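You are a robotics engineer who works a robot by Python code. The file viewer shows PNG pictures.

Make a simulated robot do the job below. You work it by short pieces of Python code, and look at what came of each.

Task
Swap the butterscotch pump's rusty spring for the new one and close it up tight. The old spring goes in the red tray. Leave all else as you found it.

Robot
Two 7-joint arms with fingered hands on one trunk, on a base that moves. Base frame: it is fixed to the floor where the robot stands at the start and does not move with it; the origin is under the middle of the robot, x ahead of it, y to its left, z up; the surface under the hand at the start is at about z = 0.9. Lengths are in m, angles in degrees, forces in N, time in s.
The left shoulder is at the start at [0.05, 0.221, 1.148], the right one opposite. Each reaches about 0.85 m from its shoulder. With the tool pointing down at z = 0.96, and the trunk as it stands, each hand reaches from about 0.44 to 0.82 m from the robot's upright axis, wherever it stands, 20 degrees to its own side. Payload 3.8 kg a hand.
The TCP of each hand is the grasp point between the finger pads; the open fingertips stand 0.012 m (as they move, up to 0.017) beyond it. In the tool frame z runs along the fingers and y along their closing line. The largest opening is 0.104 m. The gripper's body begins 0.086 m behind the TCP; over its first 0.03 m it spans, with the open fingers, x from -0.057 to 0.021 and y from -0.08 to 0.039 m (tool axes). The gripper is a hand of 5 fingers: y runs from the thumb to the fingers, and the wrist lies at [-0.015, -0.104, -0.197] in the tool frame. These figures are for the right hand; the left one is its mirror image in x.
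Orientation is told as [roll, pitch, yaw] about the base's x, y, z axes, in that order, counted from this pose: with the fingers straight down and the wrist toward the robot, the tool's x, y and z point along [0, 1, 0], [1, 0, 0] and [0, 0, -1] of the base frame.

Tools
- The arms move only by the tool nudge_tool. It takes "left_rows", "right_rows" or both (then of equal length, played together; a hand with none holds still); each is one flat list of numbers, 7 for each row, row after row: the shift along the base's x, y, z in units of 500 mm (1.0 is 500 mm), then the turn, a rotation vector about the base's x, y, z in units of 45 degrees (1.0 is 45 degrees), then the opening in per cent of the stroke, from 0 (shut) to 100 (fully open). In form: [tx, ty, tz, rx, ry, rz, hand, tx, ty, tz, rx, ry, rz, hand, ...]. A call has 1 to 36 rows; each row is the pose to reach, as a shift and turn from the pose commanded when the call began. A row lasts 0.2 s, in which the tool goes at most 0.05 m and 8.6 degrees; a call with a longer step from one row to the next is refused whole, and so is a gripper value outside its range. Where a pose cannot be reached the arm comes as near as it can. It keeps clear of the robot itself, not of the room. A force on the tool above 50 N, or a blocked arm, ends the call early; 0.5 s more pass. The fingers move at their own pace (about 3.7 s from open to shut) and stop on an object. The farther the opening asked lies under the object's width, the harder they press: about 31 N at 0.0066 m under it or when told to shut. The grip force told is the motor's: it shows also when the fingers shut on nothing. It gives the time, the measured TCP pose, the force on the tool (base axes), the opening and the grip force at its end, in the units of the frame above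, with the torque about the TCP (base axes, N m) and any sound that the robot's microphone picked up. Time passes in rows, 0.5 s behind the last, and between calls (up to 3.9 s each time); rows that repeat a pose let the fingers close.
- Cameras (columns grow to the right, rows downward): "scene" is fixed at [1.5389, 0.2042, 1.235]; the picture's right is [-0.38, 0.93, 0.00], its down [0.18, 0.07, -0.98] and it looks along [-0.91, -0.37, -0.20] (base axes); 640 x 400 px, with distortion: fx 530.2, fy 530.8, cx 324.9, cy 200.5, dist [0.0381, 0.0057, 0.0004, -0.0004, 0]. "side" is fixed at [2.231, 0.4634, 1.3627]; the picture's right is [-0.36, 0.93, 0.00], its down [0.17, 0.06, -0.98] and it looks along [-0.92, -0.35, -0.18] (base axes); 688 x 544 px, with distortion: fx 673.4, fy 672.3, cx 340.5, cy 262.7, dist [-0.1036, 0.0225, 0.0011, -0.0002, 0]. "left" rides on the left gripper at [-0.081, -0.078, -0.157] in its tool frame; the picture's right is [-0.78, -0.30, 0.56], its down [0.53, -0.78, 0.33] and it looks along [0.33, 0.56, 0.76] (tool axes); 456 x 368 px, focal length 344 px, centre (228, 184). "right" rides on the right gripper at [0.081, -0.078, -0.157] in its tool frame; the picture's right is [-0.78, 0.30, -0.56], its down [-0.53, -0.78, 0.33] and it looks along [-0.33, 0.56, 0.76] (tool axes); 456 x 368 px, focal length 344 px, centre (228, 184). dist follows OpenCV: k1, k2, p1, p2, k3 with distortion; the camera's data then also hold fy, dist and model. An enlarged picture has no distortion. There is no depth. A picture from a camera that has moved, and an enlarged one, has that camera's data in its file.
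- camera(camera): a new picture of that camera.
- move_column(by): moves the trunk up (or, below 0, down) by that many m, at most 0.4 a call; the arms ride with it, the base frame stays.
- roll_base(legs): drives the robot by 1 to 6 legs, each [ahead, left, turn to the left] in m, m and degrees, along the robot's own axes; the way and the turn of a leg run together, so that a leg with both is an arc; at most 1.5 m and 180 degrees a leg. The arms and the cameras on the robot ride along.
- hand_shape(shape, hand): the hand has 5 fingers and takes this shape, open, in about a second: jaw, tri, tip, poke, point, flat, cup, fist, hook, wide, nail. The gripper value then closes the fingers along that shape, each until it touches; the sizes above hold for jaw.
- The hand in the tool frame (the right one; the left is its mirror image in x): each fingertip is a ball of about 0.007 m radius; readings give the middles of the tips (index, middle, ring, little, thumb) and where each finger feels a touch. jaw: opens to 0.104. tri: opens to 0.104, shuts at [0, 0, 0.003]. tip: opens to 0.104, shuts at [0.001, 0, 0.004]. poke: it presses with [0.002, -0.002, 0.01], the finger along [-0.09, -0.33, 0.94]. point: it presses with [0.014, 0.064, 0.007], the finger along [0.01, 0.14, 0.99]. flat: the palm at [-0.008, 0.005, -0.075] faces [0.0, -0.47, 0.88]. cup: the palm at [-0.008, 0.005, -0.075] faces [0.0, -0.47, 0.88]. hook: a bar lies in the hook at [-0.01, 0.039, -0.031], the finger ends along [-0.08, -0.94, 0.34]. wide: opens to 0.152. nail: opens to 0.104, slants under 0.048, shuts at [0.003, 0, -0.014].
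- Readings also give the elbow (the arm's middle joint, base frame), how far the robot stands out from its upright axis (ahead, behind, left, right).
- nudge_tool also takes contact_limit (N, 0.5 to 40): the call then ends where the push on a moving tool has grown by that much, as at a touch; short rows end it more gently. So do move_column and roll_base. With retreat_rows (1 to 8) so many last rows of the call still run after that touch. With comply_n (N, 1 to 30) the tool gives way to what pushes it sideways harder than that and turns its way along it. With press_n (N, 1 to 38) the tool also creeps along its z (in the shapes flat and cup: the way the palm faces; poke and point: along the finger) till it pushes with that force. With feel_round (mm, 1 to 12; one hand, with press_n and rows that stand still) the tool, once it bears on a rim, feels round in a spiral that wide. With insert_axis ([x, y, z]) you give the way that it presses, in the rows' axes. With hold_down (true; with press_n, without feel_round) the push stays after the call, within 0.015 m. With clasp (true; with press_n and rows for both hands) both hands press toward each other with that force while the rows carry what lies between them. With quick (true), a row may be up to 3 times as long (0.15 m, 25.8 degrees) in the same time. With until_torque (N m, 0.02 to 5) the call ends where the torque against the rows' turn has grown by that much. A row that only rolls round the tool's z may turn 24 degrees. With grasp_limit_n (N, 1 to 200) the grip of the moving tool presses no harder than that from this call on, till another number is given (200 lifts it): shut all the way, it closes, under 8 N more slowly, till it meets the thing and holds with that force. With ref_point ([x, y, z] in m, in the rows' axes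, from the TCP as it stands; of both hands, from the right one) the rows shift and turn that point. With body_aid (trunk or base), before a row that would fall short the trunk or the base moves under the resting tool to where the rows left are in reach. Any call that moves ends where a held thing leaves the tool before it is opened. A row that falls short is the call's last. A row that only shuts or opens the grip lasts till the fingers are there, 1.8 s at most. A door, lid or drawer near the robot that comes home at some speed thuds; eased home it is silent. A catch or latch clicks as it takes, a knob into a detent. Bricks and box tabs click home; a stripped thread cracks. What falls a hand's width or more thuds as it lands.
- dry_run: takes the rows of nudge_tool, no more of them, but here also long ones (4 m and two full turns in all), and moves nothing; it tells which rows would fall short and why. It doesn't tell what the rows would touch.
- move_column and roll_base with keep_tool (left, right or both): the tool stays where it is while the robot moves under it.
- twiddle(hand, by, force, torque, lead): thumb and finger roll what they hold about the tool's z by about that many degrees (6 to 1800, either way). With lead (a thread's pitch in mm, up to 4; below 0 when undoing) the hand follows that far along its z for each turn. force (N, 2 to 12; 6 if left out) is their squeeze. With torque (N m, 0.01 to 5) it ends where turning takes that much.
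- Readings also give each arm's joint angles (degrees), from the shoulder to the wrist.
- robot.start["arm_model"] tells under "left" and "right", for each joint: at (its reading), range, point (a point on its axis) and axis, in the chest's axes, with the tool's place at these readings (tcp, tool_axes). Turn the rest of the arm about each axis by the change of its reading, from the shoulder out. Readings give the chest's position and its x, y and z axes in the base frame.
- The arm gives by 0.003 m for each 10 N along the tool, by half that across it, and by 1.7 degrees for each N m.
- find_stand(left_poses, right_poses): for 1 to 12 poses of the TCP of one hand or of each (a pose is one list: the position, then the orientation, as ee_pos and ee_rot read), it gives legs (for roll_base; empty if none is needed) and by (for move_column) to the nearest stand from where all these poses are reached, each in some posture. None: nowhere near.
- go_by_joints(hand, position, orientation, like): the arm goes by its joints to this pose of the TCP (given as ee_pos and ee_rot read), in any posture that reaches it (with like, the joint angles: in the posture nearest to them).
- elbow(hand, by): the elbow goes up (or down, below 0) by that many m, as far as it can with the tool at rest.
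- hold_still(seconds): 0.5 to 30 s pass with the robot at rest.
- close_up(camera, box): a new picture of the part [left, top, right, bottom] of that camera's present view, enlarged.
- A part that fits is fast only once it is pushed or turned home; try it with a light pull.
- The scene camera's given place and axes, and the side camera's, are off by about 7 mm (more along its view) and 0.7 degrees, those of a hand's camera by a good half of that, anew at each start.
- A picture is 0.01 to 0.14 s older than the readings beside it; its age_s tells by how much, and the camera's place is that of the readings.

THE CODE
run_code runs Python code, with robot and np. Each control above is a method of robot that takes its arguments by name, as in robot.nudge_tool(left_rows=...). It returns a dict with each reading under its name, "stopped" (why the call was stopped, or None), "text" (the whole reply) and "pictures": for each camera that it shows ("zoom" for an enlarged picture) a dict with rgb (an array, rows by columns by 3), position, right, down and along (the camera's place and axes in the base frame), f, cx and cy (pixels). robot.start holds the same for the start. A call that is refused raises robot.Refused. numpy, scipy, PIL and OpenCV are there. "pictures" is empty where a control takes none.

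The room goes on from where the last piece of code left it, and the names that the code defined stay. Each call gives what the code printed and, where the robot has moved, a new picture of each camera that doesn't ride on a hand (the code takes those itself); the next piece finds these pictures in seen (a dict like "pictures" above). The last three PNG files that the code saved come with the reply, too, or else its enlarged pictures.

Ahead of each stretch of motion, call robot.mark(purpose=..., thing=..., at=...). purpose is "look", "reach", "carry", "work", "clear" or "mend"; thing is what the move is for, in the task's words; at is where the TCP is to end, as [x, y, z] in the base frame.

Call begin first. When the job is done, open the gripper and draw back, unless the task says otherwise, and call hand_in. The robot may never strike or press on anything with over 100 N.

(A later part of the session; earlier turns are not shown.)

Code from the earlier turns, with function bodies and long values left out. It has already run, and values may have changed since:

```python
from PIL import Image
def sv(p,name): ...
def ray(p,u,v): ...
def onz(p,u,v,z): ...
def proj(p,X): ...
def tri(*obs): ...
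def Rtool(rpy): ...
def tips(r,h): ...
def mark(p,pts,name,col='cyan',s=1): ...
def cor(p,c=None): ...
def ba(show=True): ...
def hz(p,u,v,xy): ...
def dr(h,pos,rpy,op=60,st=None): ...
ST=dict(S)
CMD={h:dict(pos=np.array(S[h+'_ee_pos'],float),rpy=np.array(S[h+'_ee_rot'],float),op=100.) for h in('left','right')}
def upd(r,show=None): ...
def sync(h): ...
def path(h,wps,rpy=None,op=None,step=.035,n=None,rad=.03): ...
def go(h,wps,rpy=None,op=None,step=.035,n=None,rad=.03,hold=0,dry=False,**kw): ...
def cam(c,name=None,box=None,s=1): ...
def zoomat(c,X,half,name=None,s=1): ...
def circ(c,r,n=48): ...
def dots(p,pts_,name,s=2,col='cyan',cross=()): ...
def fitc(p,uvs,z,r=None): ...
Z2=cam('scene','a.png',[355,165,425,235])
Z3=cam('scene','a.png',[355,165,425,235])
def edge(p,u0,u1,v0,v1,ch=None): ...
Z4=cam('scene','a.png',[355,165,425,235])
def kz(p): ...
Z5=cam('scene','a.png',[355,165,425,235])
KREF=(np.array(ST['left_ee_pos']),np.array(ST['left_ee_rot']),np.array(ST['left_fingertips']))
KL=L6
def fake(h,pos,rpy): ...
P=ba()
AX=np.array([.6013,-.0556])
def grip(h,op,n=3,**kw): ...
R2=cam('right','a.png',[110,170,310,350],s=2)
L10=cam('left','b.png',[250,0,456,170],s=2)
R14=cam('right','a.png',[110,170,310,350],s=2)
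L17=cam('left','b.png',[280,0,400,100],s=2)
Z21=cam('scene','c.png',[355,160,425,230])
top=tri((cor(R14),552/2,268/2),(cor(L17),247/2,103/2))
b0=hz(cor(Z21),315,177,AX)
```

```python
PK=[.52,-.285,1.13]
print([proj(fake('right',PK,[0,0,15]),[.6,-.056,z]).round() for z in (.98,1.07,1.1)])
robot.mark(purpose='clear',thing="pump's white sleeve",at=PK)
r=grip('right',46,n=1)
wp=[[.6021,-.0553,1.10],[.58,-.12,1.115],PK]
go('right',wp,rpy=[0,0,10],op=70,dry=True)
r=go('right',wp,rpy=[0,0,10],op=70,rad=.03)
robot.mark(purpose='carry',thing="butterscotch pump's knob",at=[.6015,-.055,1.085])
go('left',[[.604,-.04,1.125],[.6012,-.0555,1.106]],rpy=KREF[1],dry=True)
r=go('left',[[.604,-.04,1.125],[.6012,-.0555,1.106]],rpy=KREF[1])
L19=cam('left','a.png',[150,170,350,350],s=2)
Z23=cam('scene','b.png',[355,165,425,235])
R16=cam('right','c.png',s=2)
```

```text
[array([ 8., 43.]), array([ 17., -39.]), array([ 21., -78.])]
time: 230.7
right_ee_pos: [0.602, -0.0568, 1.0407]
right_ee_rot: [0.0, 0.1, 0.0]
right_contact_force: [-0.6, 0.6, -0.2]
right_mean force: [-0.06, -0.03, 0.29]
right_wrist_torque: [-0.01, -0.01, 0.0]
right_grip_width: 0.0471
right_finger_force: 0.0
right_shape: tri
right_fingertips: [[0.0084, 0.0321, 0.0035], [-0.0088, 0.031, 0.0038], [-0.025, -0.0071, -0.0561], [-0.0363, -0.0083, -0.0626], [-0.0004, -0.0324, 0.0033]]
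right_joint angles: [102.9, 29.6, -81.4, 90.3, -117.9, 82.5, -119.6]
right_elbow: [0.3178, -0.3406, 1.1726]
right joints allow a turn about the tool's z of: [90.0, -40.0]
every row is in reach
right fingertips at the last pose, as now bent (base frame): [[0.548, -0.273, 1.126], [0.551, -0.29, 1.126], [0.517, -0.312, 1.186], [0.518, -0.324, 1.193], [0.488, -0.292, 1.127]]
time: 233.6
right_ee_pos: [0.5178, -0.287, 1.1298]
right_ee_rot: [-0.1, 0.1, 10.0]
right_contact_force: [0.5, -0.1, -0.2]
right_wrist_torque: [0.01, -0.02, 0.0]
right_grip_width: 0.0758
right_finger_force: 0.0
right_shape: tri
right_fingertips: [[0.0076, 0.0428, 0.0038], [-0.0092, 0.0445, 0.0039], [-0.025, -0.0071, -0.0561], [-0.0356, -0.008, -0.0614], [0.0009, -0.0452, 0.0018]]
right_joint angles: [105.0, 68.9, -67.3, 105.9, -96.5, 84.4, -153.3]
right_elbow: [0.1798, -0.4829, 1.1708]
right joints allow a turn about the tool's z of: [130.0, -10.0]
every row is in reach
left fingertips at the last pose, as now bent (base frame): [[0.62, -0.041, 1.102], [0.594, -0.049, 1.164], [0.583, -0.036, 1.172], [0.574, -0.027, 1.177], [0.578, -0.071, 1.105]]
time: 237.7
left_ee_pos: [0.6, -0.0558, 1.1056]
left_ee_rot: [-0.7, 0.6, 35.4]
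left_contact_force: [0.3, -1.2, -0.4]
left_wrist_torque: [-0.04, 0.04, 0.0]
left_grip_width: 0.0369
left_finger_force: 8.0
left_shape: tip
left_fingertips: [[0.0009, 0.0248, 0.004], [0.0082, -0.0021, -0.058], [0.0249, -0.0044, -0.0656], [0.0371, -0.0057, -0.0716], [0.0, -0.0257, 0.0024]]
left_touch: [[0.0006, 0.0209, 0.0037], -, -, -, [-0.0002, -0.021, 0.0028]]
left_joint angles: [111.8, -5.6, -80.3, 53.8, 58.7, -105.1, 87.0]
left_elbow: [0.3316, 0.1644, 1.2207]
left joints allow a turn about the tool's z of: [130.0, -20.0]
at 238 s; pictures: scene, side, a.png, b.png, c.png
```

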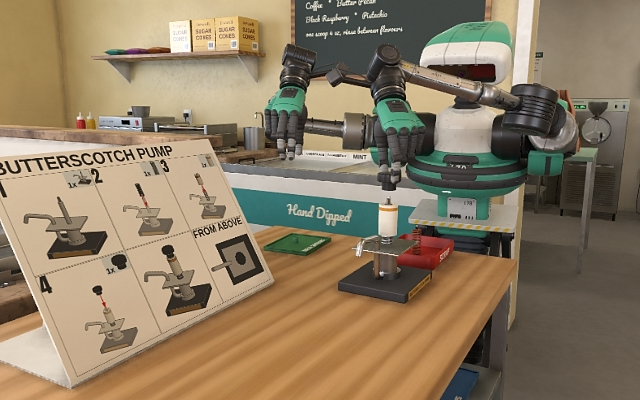

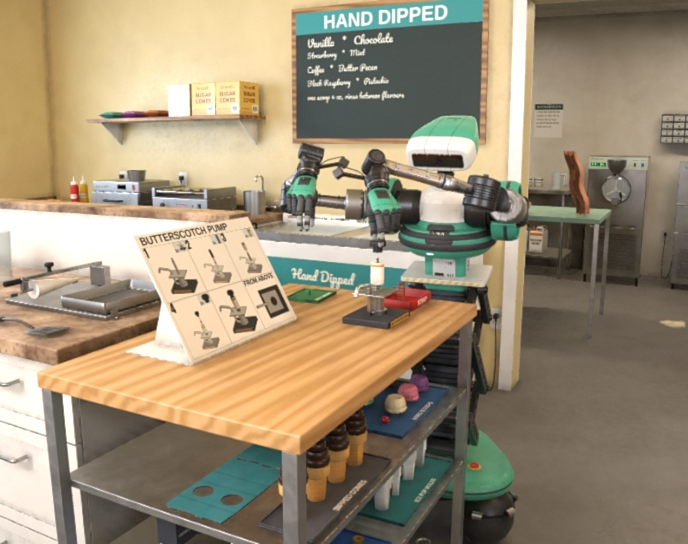

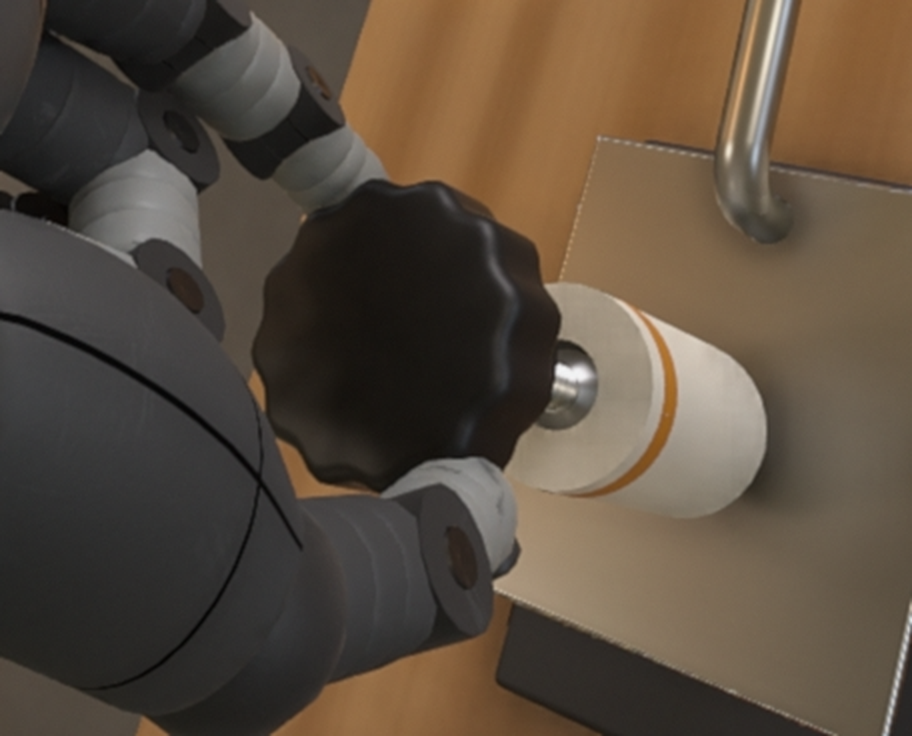

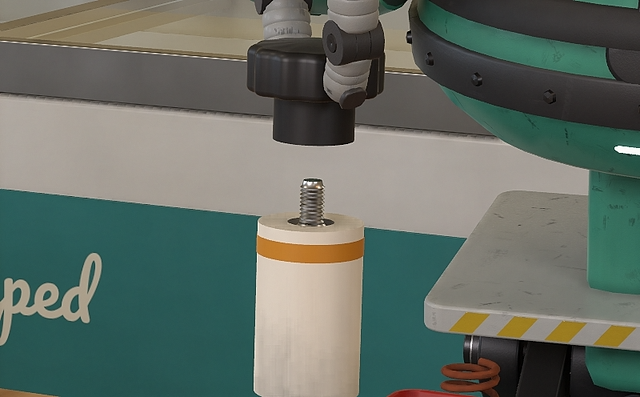

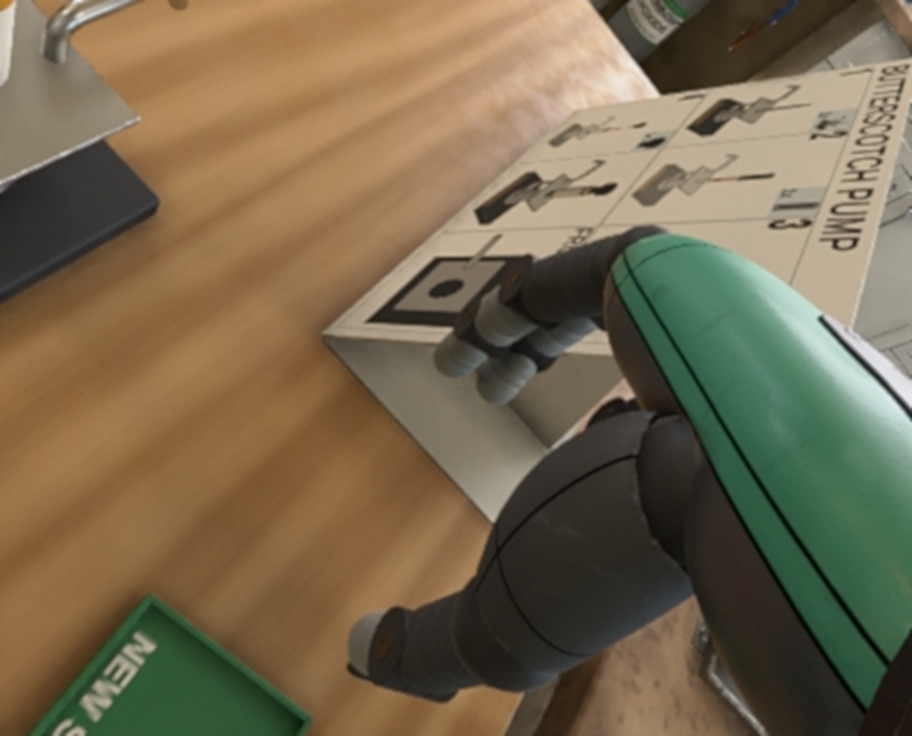

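```python
a=onz(cor(KL),283,58,.981); b=onz(cor(L19),598/2,136/2,.981); print(a,b,P['pff'])
sl=[(335,165),(355,180),(367,205),(367,228),(352,252),(325,262)]
print(fitc(KL,sl,.9995,.0169))
print(fitc(L19,np.array([(728,355),(755,388),(767,430),(757,474),(725,508),(690,518)])/2,.9995,.0169))
kn=np.array([(372,181),(315,211),(270,275),(252,355),(268,425),(318,478)])/2
print('knob now',fitc(L19,kn,1.1056+.0035,.0212),'ref',fitc(KL,kn+[.5,.5],1.0891+.0035,.0212))
mark(KL,[],'a.png',s=2)
```

```text
[ 0.6645 -0.0184  0.981 ] [ 0.6647 -0.0167  0.981 ] [ 0.6654 -0.0182  0.9809]
(array([ 0.6005, -0.0567,  0.01  ]), np.float64(0.001072433035120772))
(array([ 0.601 , -0.0553,  0.01  ]), np.float64(0.00022440941990610475))
knob now (array([ 0.6004, -0.0536,  0.01  ]), np.float64(0.0002711800767613813)) ref (array([ 0.6015, -0.0565,  0.01  ]), np.float64(0.0001701979445184916))
at 238 s; pictures: a.png
```

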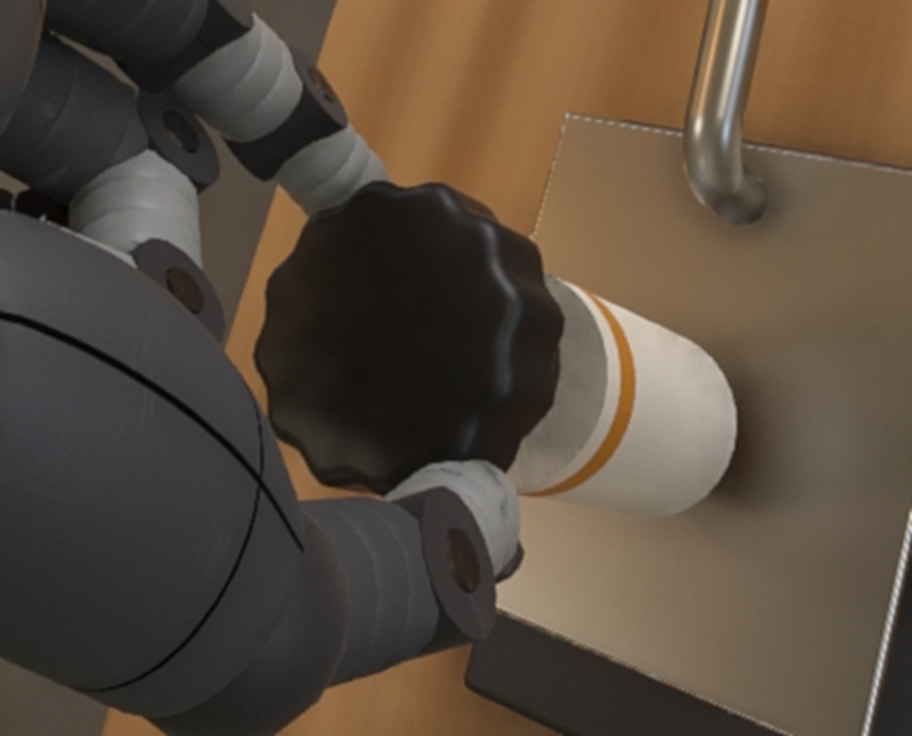

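```python
r=go('left',[[.6022,-.0558,1.100],[.6022,-.0558,1.082]],step=.004,rad=.003,contact_limit=3)
L20=cam('left','a.png',[150,170,350,350],s=2)
Z24=cam('scene','b.png',[355,165,425,235]); print(kz(Z24))
```

```text
time: 240.2
left_ee_pos: [0.6017, -0.0548, 1.0831]
left_ee_rot: [-0.6, 1.1, 35.2]
left_contact_force: [0.0, 0.1, -0.2]
left_wrist_torque: [0.02, -0.07, -0.01]
left_grip_width: 0.0369
left_finger_force: 8.2
left_shape: tip
left_fingertips: [[0.0, 0.0252, 0.004], [0.0082, -0.0021, -0.058], [0.0249, -0.0044, -0.0656], [0.0371, -0.0057, -0.0716], [0.0, -0.0257, 0.0024]]
left_touch: [[0.0001, 0.0214, 0.0042], -, -, -, [0.0, -0.0205, 0.002]]
left_joint angles: [113.8, -4.4, -87.9, 55.7, 66.0, -101.0, 90.1]
left_elbow: [0.3298, 0.1689, 1.2217]
left joints allow a turn about the tool's z of: [130.0, -20.0]
stopped in row 9 (left hand): the force on the tool changed by as much as was asked; the commanded pose now lies on the row's line, as far along as the tool got
[np.float64(170.81), np.float64(168.06), np.float64(262.79)]
at 240 s; pictures: scene, side, a.png, b.png
```

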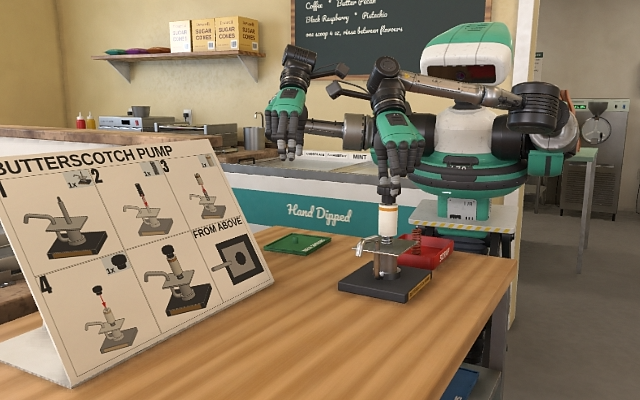

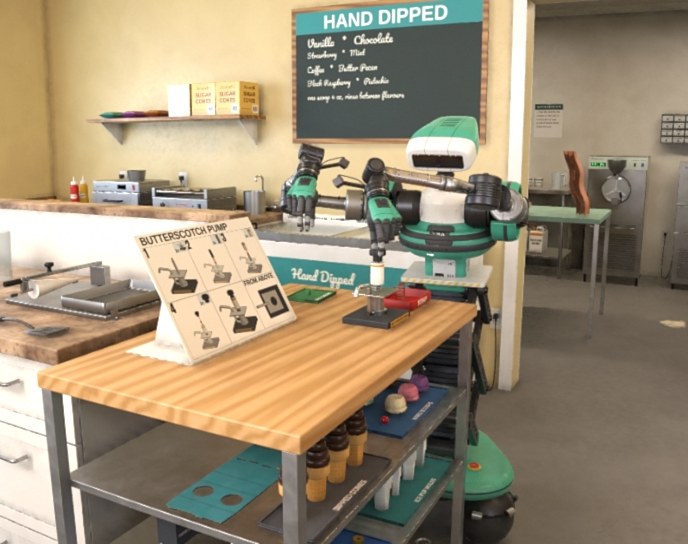

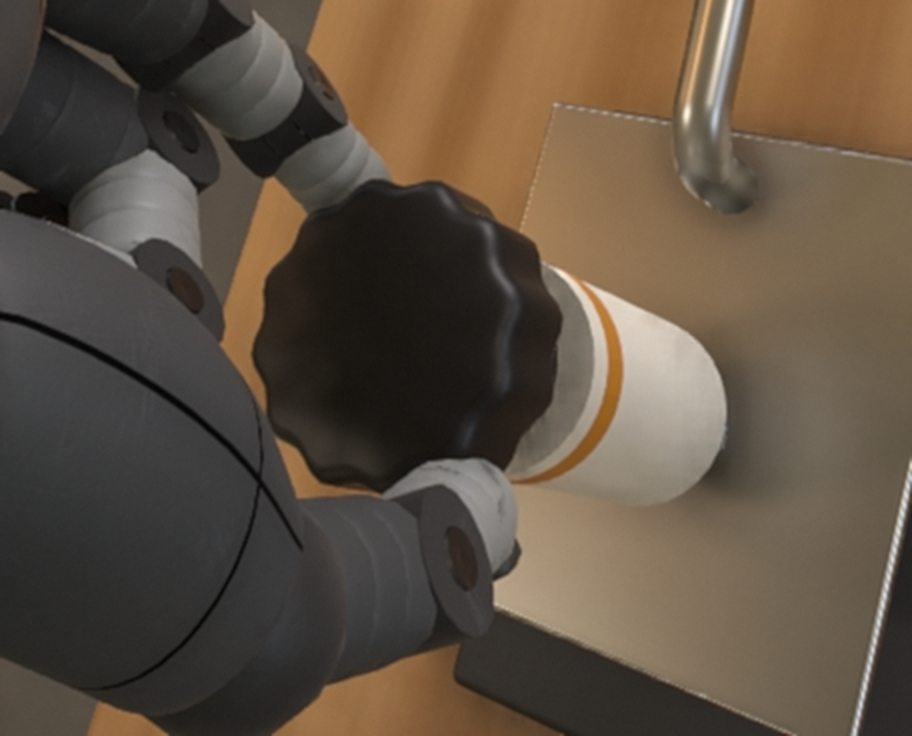

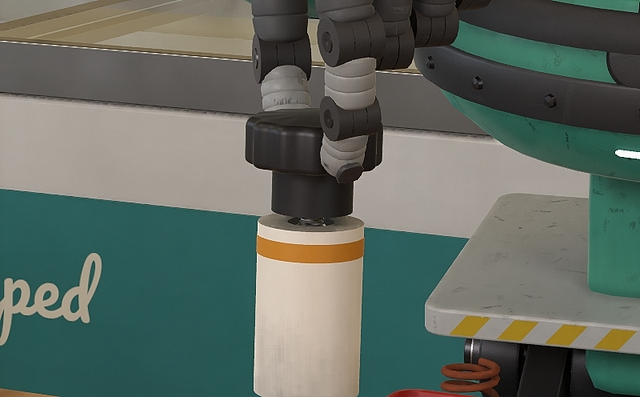

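```python
robot.mark(purpose='work',thing="butterscotch pump's knob",at=[.6013,-.0556,1.081])
def turn(deg,dz=0,op=0,per=8,dxy=(0,0),**kw):
    n=int(np.ceil(abs(deg)/per)); rows=[]
    for k in np.arange(1,n+1)/n: rows+=[dxy[0]*k/.5,dxy[1]*k/.5,dz*k/.5,0,0,deg*k/45,op]
    r=upd(robot.nudge_tool(left_rows=[float(x) for x in rows],**kw)); sync('left'); CMD['left']['op']=op
    brief(r); return r
def brief(r): print(r['time'],r['left_ee_pos'],r['left_ee_rot'],'F',r['left_contact_force'],'T',r['left_wrist_torque'],r['left_grip_width'],r['left_finger_force'],r['stopped'],[l for l in r['text'].split('\n') if 'sound' in l or 'heard' in l or 'short' in l])
r=turn(-115,press_n=2,until_torque=.2)
print(r['text'])
L21=cam('left','a.png',[150,170,350,350],s=2)
Z25=cam('scene','b.png',[355,165,425,235]); print(kz(Z25))
def nk(p): return round(float(edge(p,280,292,205,232,1)),2)
print([nk(p) for p in (Z2,Z3,Z4,Z5,Z24,Z25)])
```

```text
243.7 [0.6011, -0.0566, 1.0841] [-0.8, 0.8, -79.9] F [1.1, 0.3, 0.9] T [-0.02, -0.01, 0.03] 0.0368 8.1 None []
time: 243.7
left_ee_pos: [0.6011, -0.0566, 1.0841]
left_ee_rot: [-0.8, 0.8, -79.9]
left_contact_force: [1.1, 0.3, 0.9]
left_wrist_torque: [-0.02, -0.01, 0.03]
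left_grip_width: 0.0368
left_finger_force: 8.1
left_shape: tip
left_fingertips: [[0.0, 0.0252, 0.004], [0.0082, -0.0021, -0.058], [0.0249, -0.0044, -0.0656], [0.0371, -0.0057, -0.0716], [0.001, -0.0251, 0.002]]
left_touch: [[0.0004, 0.0198, 0.0035], -, -, -, [0.0, -0.0208, 0.0018]]
left_joint angles: [101.1, 5.2, -63.9, 46.9, 96.7, -83.0, -37.3]
left_elbow: [0.3421, 0.2189, 1.1716]
right_ee_pos: [0.5195, -0.2871, 1.1306]
right_ee_rot: [-0.1, 0.1, 10.0]
right_contact_force: [0.4, 0.0, -0.2]
right_wrist_torque: [0.0, -0.03, -0.01]
right_grip_width: 0.0758
right_finger_force: 0.1
right_shape: tri
right_fingertips: [[0.0076, 0.0428, 0.0038], [-0.0092, 0.0445, 0.0039], [-0.025, -0.0071, -0.0561], [-0.0356, -0.008, -0.0614], [0.0009, -0.0452, 0.0018]]
right_joint angles: [106.1, 68.9, -68.3, 105.7, -96.2, 84.2, -153.3]
right_elbow: [0.1777, -0.4838, 1.1738]
left joints allow a turn about the tool's z of: [10.0, -130.0]
trunk travel left (down, up): [-0.223, 0.233]
robot x, y, heading: [-0.0019, -0.0015, -0.1]
stands out: [0.668, 0.316, 0.3, 0.555]
chest position: [0.0126, -0.0, 1.151]
chest axes: [[0.9896, 0.0001, -0.1436], [-0.0001, 1.0, 0.0001], [0.1436, -0.0001, 0.9896]]
[np.float64(171.5), np.float64(169.18), np.float64(262.8)]
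[229.28, 229.03, 229.09, 229.15, 229.73, 229.75]
at 244 s; pictures: scene, side, a.png, b.png
```

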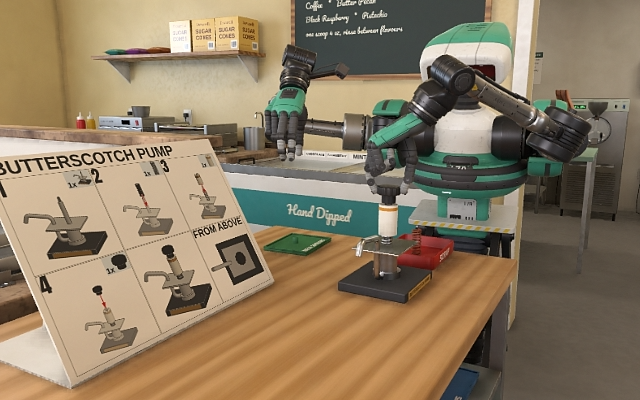

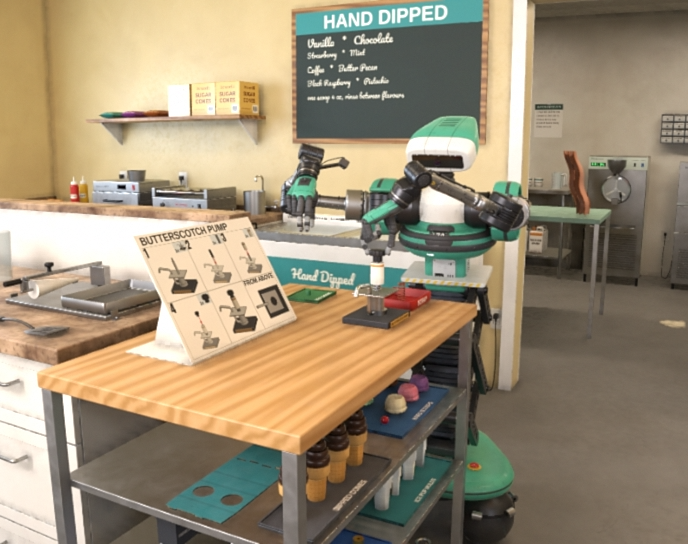

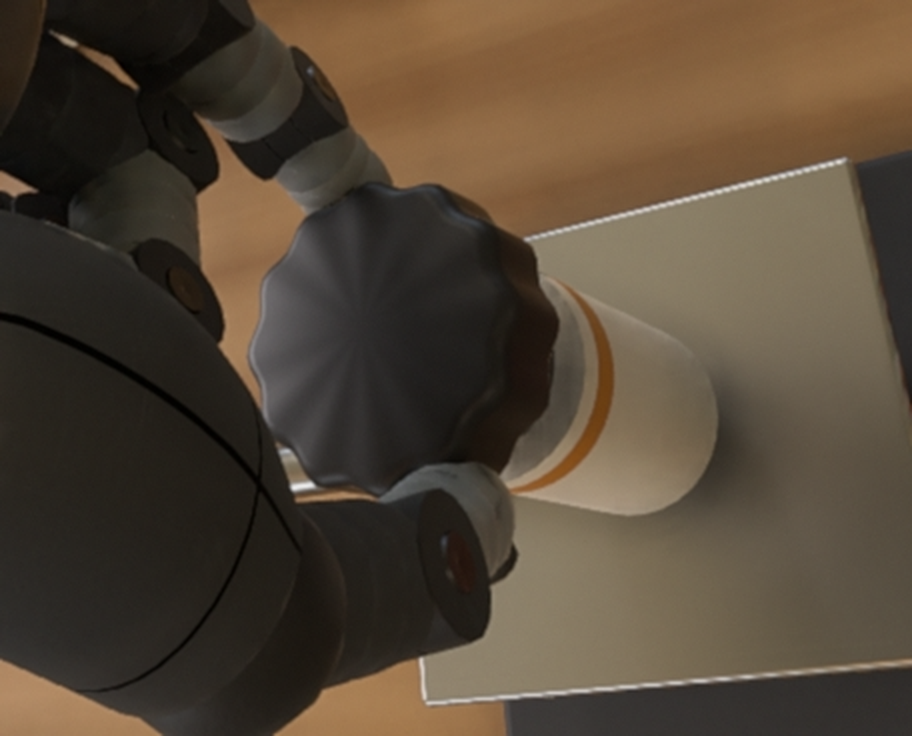

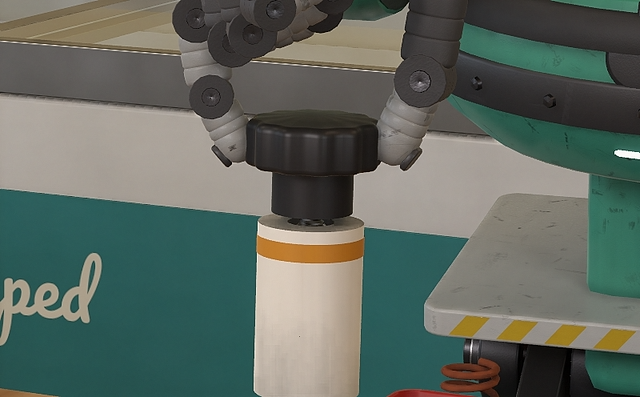

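```python
def g(op,**kw):
    r=upd(robot.nudge_tool(left_rows=[0,0,0,0,0,0,op],**kw)); CMD['left']['op']=op; return r
def neck(p):
    gch=p['rgb'][100:135,285:340].astype(float).mean(2).mean(1); d=np.abs(np.diff(gch)); return None
def stroke(level=False,tq=.2,gl=8):
    g(50)
    if level:
        sync('left'); rows,new=path('left',[CMD['left']['pos']+[0,0,1e-6]],rpy=[0,0,40],op=50); upd(robot.nudge_tool(left_rows=rows)); sync('left')
    else: turn(120,op=50)
    r=g(0,grasp_limit_n=gl); brief(r)
    if r['left_finger_force']<3: r=g(0); brief(r)
    r=turn(-120,press_n=2,until_torque=tq)
    z=cam('scene','b.png',[355,165,425,235]); print('   knob edge',[float(x) for x in kz(z)])
    return r
for i in range(2):
    r=stroke(level=(i==0))
    if r['stopped']: break
L22=cam('left','a.png',[150,170,350,350],s=2)
```

```text
251.5 [0.6011, -0.0549, 1.0819] [0.0, 0.0, 40.0] F [-0.4, 0.7, 0.8] T [0.03, -0.01, 0.03] 0.0351 7.9 None []
254.9 [0.6008, -0.0561, 1.0803] [0.2, -0.2, -79.9] F [1.7, 0.6, 2.4] T [0.07, -0.02, 0.06] 0.0351 8.7 None []
   knob edge [172.93, 170.23, 262.78]
259.9 [0.6003, -0.0564, 1.0798] [-0.1, 0.3, 40.1] F [0.1, 0.1, 0.3] T [-0.02, 0.0, -0.02] 0.0523 0.0 None []
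261.4 [0.6015, -0.0556, 1.079] [0.2, 0.3, 39.9] F [1.7, -0.2, 0.4] T [0.0, -0.04, -0.03] 0.0344 8.1 None []
265.0 [0.6004, -0.0559, 1.0793] [0.2, -0.1, -80.1] F [2.9, -1.9, 1.8] T [-0.04, -0.03, 0.02] 0.0371 8.2 None []
   knob edge [174.21, 171.81, 262.79]
at 265 s; pictures: scene, side, b.png, a.png
```

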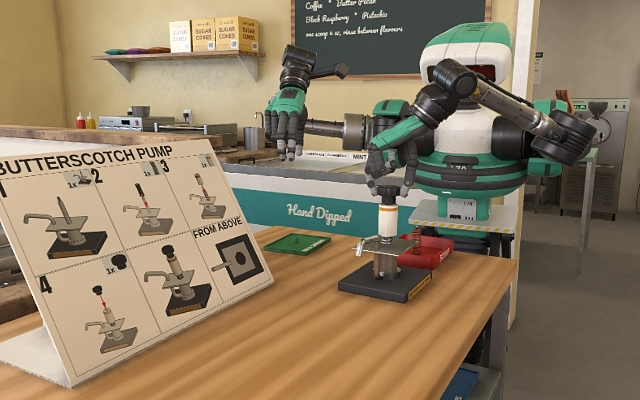

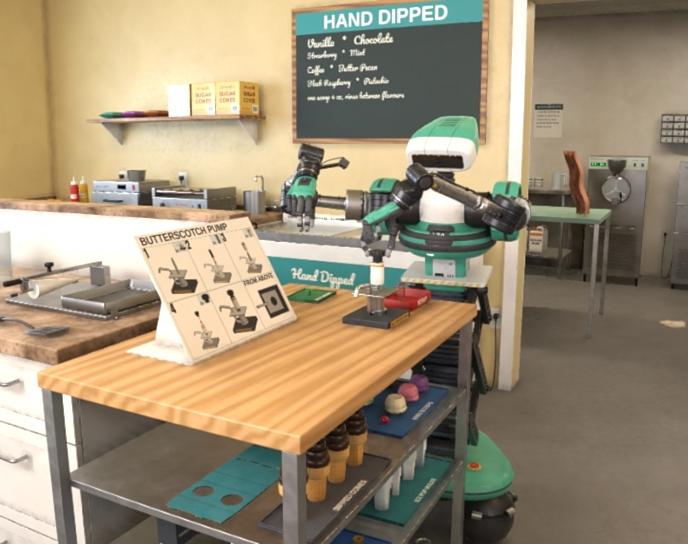

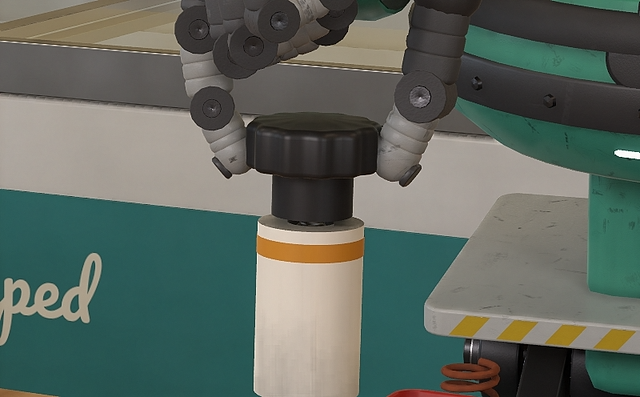

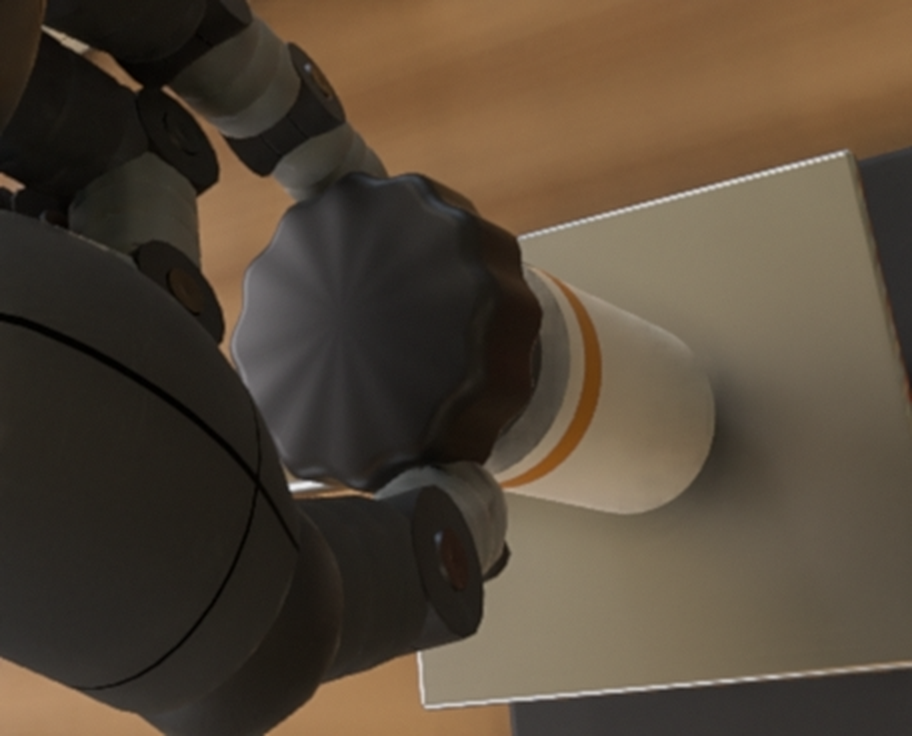

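```python
def stroke(dz=0,dxy=(0,0),tq=.2,gl=8):
    g(50)
    turn(120,op=50,dz=dz,dxy=dxy)
    r=g(0,grasp_limit_n=gl); brief(r)
    if r['left_finger_force']<3: r=g(0); brief(r)
    r=turn(-120,dz=-.00042,until_torque=tq)
    z=cam('scene','b.png',[355,165,425,235]); k=[float(x) for x in kz(z)]; print('   knob edge',k)
    return r,k
for i in range(5):
    r,k=stroke(dz=.0028 if i==0 else 0,dxy=(.0005,0) if i==0 else (0,0),gl=8 if i<4 else 12)
    if r['stopped'] or k[0]>181 or np.linalg.norm(r['left_contact_force'])>8: break
L22=cam('left','a.png',[150,170,350,350],s=2)
```

```text
270.0 [0.6008, -0.0549, 1.08] [0.1, 0.4, 40.1] F [-0.8, -0.3, 0.1] T [0.0, 0.01, 0.02] 0.0522 0.0 None []
271.5 [0.6015, -0.0545, 1.0805] [0.2, 0.4, 40.0] F [0.2, 0.3, 0.0] T [0.01, 0.0, -0.03] 0.0369 7.9 None []
274.9 [0.6013, -0.0547, 1.0801] [0.2, 0.0, -80.1] F [0.9, -2.2, 1.4] T [0.0, 0.01, 0.02] 0.0359 7.8 None []
   knob edge [175.35, 173.18, 262.79]
280.0 [0.6009, -0.0546, 1.0804] [0.0, 0.3, 40.0] F [-0.4, -0.4, -0.3] T [-0.01, -0.03, 0.03] 0.0514 0.1 None []
282.2 [0.6009, -0.0542, 1.0799] [0.0, 0.4, 39.9] F [0.6, 0.3, 0.6] T [0.03, -0.01, -0.03] 0.0374 7.5 None []
285.7 [0.6012, -0.0549, 1.0796] [0.0, 0.2, -80.2] F [1.3, -1.2, 0.5] T [-0.01, 0.0, 0.03] 0.038 7.7 None []
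   knob edge [176.84, 174.35, 262.79]
290.6 [0.6009, -0.0552, 1.0813] [0.0, 0.5, 40.1] F [-0.4, -0.5, -0.1] T [0.0, -0.04, 0.01] 0.052 0.2 None []
292.1 [0.6009, -0.0553, 1.0815] [0.3, 0.2, 39.9] F [-0.6, 1.0, 1.0] T [-0.03, -0.01, -0.01] 0.0369 8.0 None []
295.6 [0.6017, -0.0551, 1.0812] [-0.1, 0.2, -79.9] F [2.2, -0.9, -0.9] T [-0.01, 0.0, 0.05] 0.0368 8.3 None []
   knob edge [178.01, 175.33, 262.78]
301.2 [0.6015, -0.0553, 1.0809] [0.2, 0.0, 40.1] F [0.5, -0.4, -0.6] T [0.01, -0.03, 0.01] 0.0522 0.2 None []
303.3 [0.6004, -0.0544, 1.0809] [0.2, 0.0, 40.1] F [1.7, -0.8, -1.0] T [0.01, -0.05, -0.02] 0.0378 8.1 None []
306.6 [0.6008, -0.0563, 1.08] [-0.2, -0.1, -80.1] F [3.8, -1.4, 0.9] T [-0.01, -0.03, 0.04] 0.0362 8.1 None []
   knob edge [179.22, 177.05, 262.8]
312.3 [0.6009, -0.0539, 1.0806] [-0.1, 0.1, 40.2] F [-0.3, 0.2, -0.4] T [-0.02, 0.04, -0.01] 0.0517 0.1 None []
314.5 [0.6009, -0.0544, 1.079] [-0.2, 0.1, 40.0] F [0.4, 2.5, -0.5] T [-0.01, -0.01, 0.01] 0.0358 12.1 None []
317.9 [0.6016, -0.056, 1.08] [0.3, -0.3, -80.0] F [3.1, -0.7, 0.9] T [0.01, 0.02, 0.02] 0.0346 12.1 None []
   knob edge [180.5, 178.28, 262.8]
at 318 s; pictures: scene, side, b.png, a.png
```

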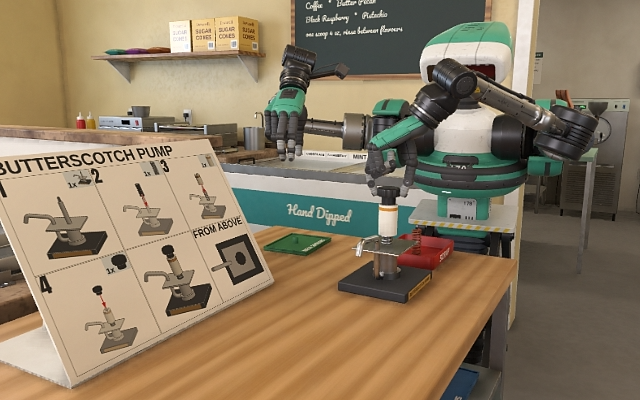

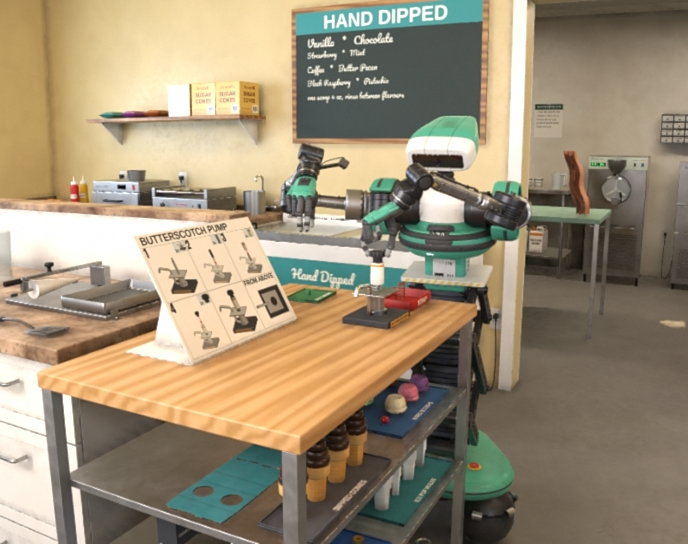

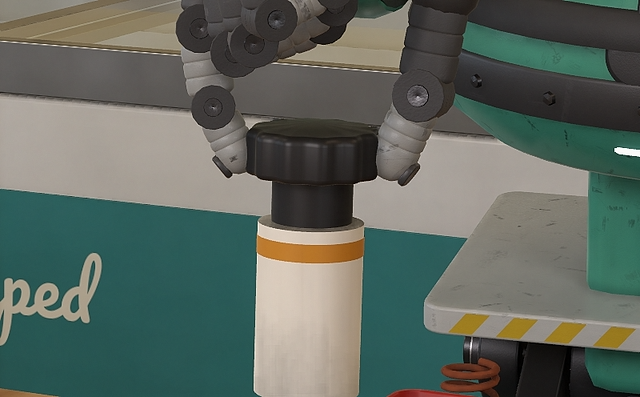

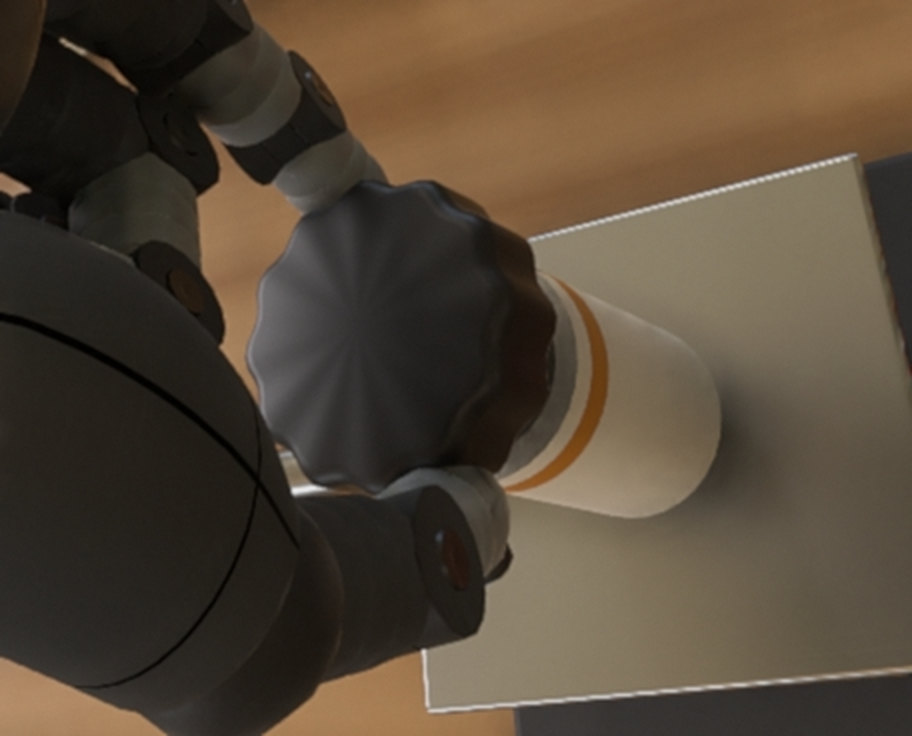

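```python
g(50); turn(120,op=50,dz=.001)
r=g(0,grasp_limit_n=16); brief(r)
r=turn(-108,dz=-.0003,per=3,until_torque=.25)
Z26=cam('scene','b.png',[355,165,425,235]); print(kz(Z26))
L23=cam('left','a.png',[150,170,350,350],s=2)
print(r['text'])
```

```text
323.0 [0.6008, -0.056, 1.0815] [0.0, 0.2, 39.9] F [0.0, 0.2, 0.0] T [-0.02, -0.02, 0.06] 0.0513 0.0 None []
324.5 [0.6009, -0.0556, 1.0812] [-0.1, 0.4, 39.8] F [0.8, 2.2, 1.1] T [0.03, -0.02, -0.01] 0.0351 15.6 None []
332.1 [0.6009, -0.0557, 1.0801] [-0.2, -0.1, -68.2] F [4.4, 0.3, 1.4] T [-0.01, 0.01, 0.06] 0.0331 15.7 None []
[np.float64(180.8), np.float64(178.3), np.float64(262.8)]
time: 332.1
left_ee_pos: [0.6009, -0.0557, 1.0801]
left_ee_rot: [-0.2, -0.1, -68.2]
left_contact_force: [4.4, 0.3, 1.4]
left_wrist_torque: [-0.01, 0.01, 0.06]
left_grip_width: 0.0331
left_finger_force: 15.7
left_shape: tip
left_fingertips: [[-0.001, 0.0253, 0.0034], [0.0075, -0.0034, -0.0583], [0.0263, -0.004, -0.0652], [0.0375, -0.0046, -0.0702], [-0.0011, -0.0257, 0.0029]]
left_touch: [[-0.0012, 0.0207, 0.0044], -, -, -, [-0.0009, -0.0209, 0.0031]]
left_joint angles: [103.5, 12.2, -73.2, 58.9, 98.5, -73.3, -21.2]
left_elbow: [0.3407, 0.2545, 1.1762]
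right_ee_pos: [0.5205, -0.2875, 1.1283]
right_ee_rot: [-0.1, 0.1, 10.0]
right_contact_force: [0.2, -0.2, -0.1]
right_wrist_torque: [-0.01, 0.04, -0.01]
right_grip_width: 0.0758
right_finger_force: 0.0
right_shape: tri
right_fingertips: [[0.0076, 0.0428, 0.0038], [-0.0092, 0.0445, 0.0039], [-0.025, -0.0071, -0.0561], [-0.0356, -0.008, -0.0614], [0.0009, -0.0452, 0.0018]]
right_joint angles: [106.2, 68.9, -68.3, 105.7, -96.2, 84.3, -153.3]
right_elbow: [0.1772, -0.4827, 1.1704]
left joints allow a turn about the tool's z of: [30.0, -130.0]
trunk travel left (down, up): [-0.223, 0.233]
robot x, y, heading: [-0.0019, -0.0015, -0.1]
stands out: [0.669, 0.316, 0.332, 0.555]
chest position: [0.0128, 0.0005, 1.151]
chest axes: [[0.9895, 0.0, -0.1443], [0.0, 1.0, 0.0001], [0.1443, -0.0001, 0.9895]]
at 332 s; pictures: scene, side, b.png, a.png
```

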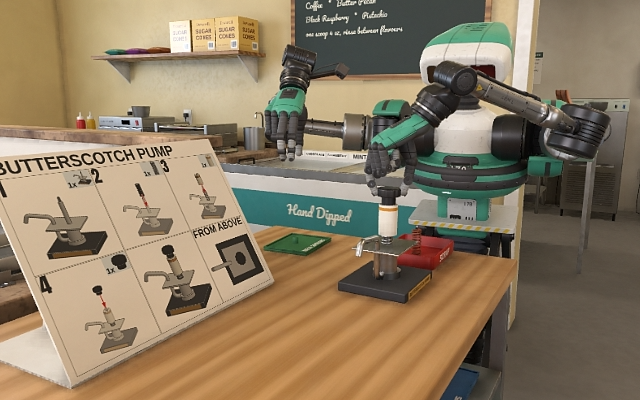

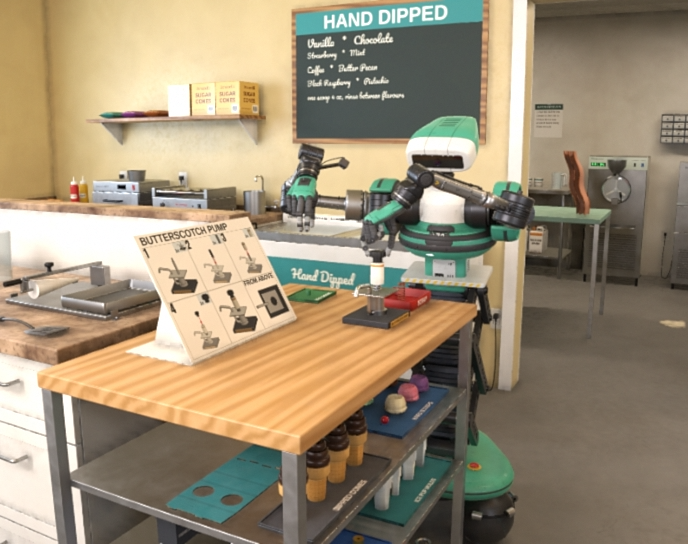

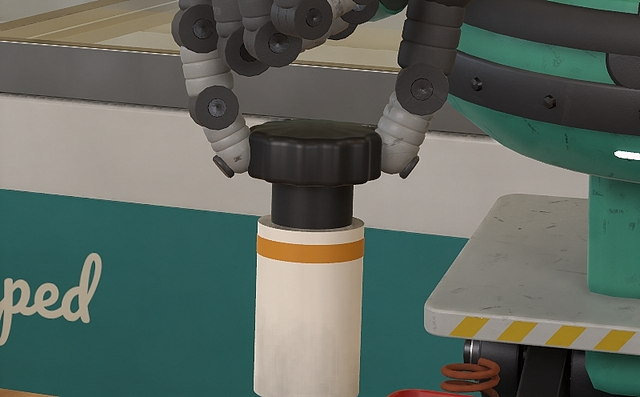

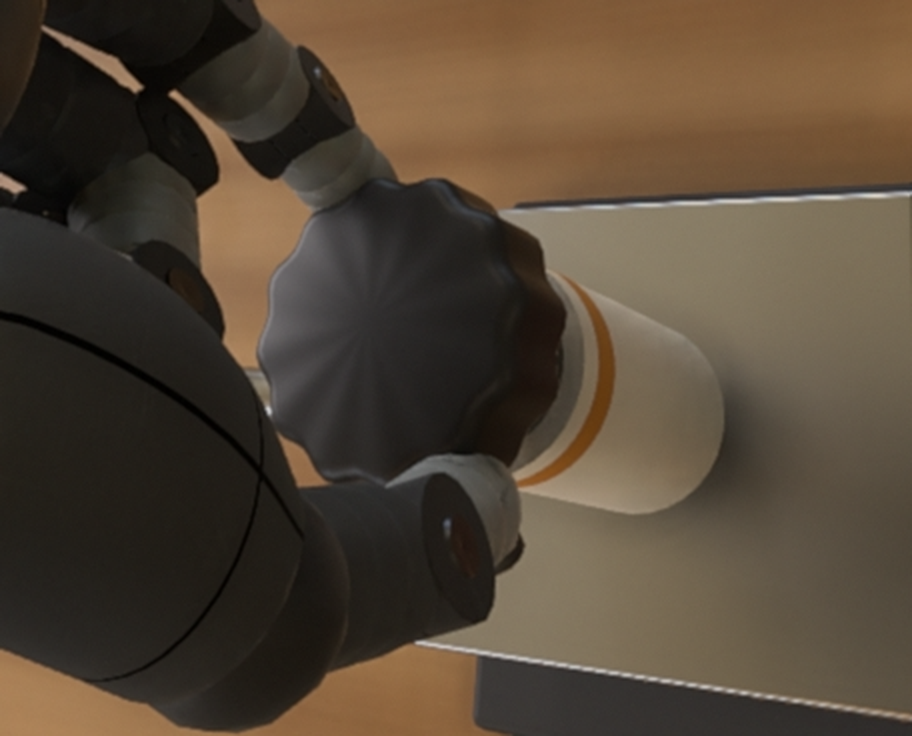

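```python
def nb(p): return round(float(edge(p,305,320,222,236,1)),2), round(float(edge(p,300,325,108,124,1)),2)
for n,p in dict(Z2=Z2,Z3=Z3,Z25=Z25,Z26=Z26).items(): print(n,nb(p))
Image.fromarray(np.hstack([p['rgb'][105:270,240:390] for p in (Z2,Z26)])).resize((1200,660),Image.LANCZOS).save('c.png')
r=turn(-15,per=2.5,until_torque=.22)
if not r['stopped'] and abs(r['left_wrist_torque'][2])<.1:
    g(50); turn(90,op=50,dxy=(.0004,0))
    r=g(0,grasp_limit_n=16); brief(r)
    r=turn(-90,dz=-.0003,per=2.5,until_torque=.25)
Z27=cam('scene','b.png',[355,165,425,235]); print(nb(Z27))
L24=cam('left','a.png',[150,170,350,350],s=2)
```

```text
Z2 (231.08, 118.64)
Z3 (231.1, 115.51)
Z25 (231.47, 109.67)
Z26 (231.21, 118.29)
333.6 [0.6006, -0.0561, 1.08] [0.3, -0.1, -82.8] F [4.4, 0.6, 1.2] T [0.02, -0.05, 0.01] 0.0333 15.9 None []
338.9 [0.6011, -0.056, 1.0818] [-0.2, -0.1, 7.4] F [0.1, 0.2, -1.1] T [0.01, 0.01, -0.03] 0.0516 0.0 None []
340.4 [0.6024, -0.0544, 1.0807] [0.0, 0.1, 7.3] F [1.4, 0.3, -0.5] T [-0.01, -0.01, 0.01] 0.0349 15.8 None []
348.5 [0.6035, -0.0557, 1.0796] [0.0, -0.2, -63.0] F [2.5, -1.1, 0.1] T [-0.05, -0.01, 0.24] 0.034 15.9 stopped in row 29 (left hand): the torque grew by the amount asked; the commanded pose is now the measured one []
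(229.92, 118.74)
at 349 s; pictures: scene, side, c.png, b.png, a.png
```

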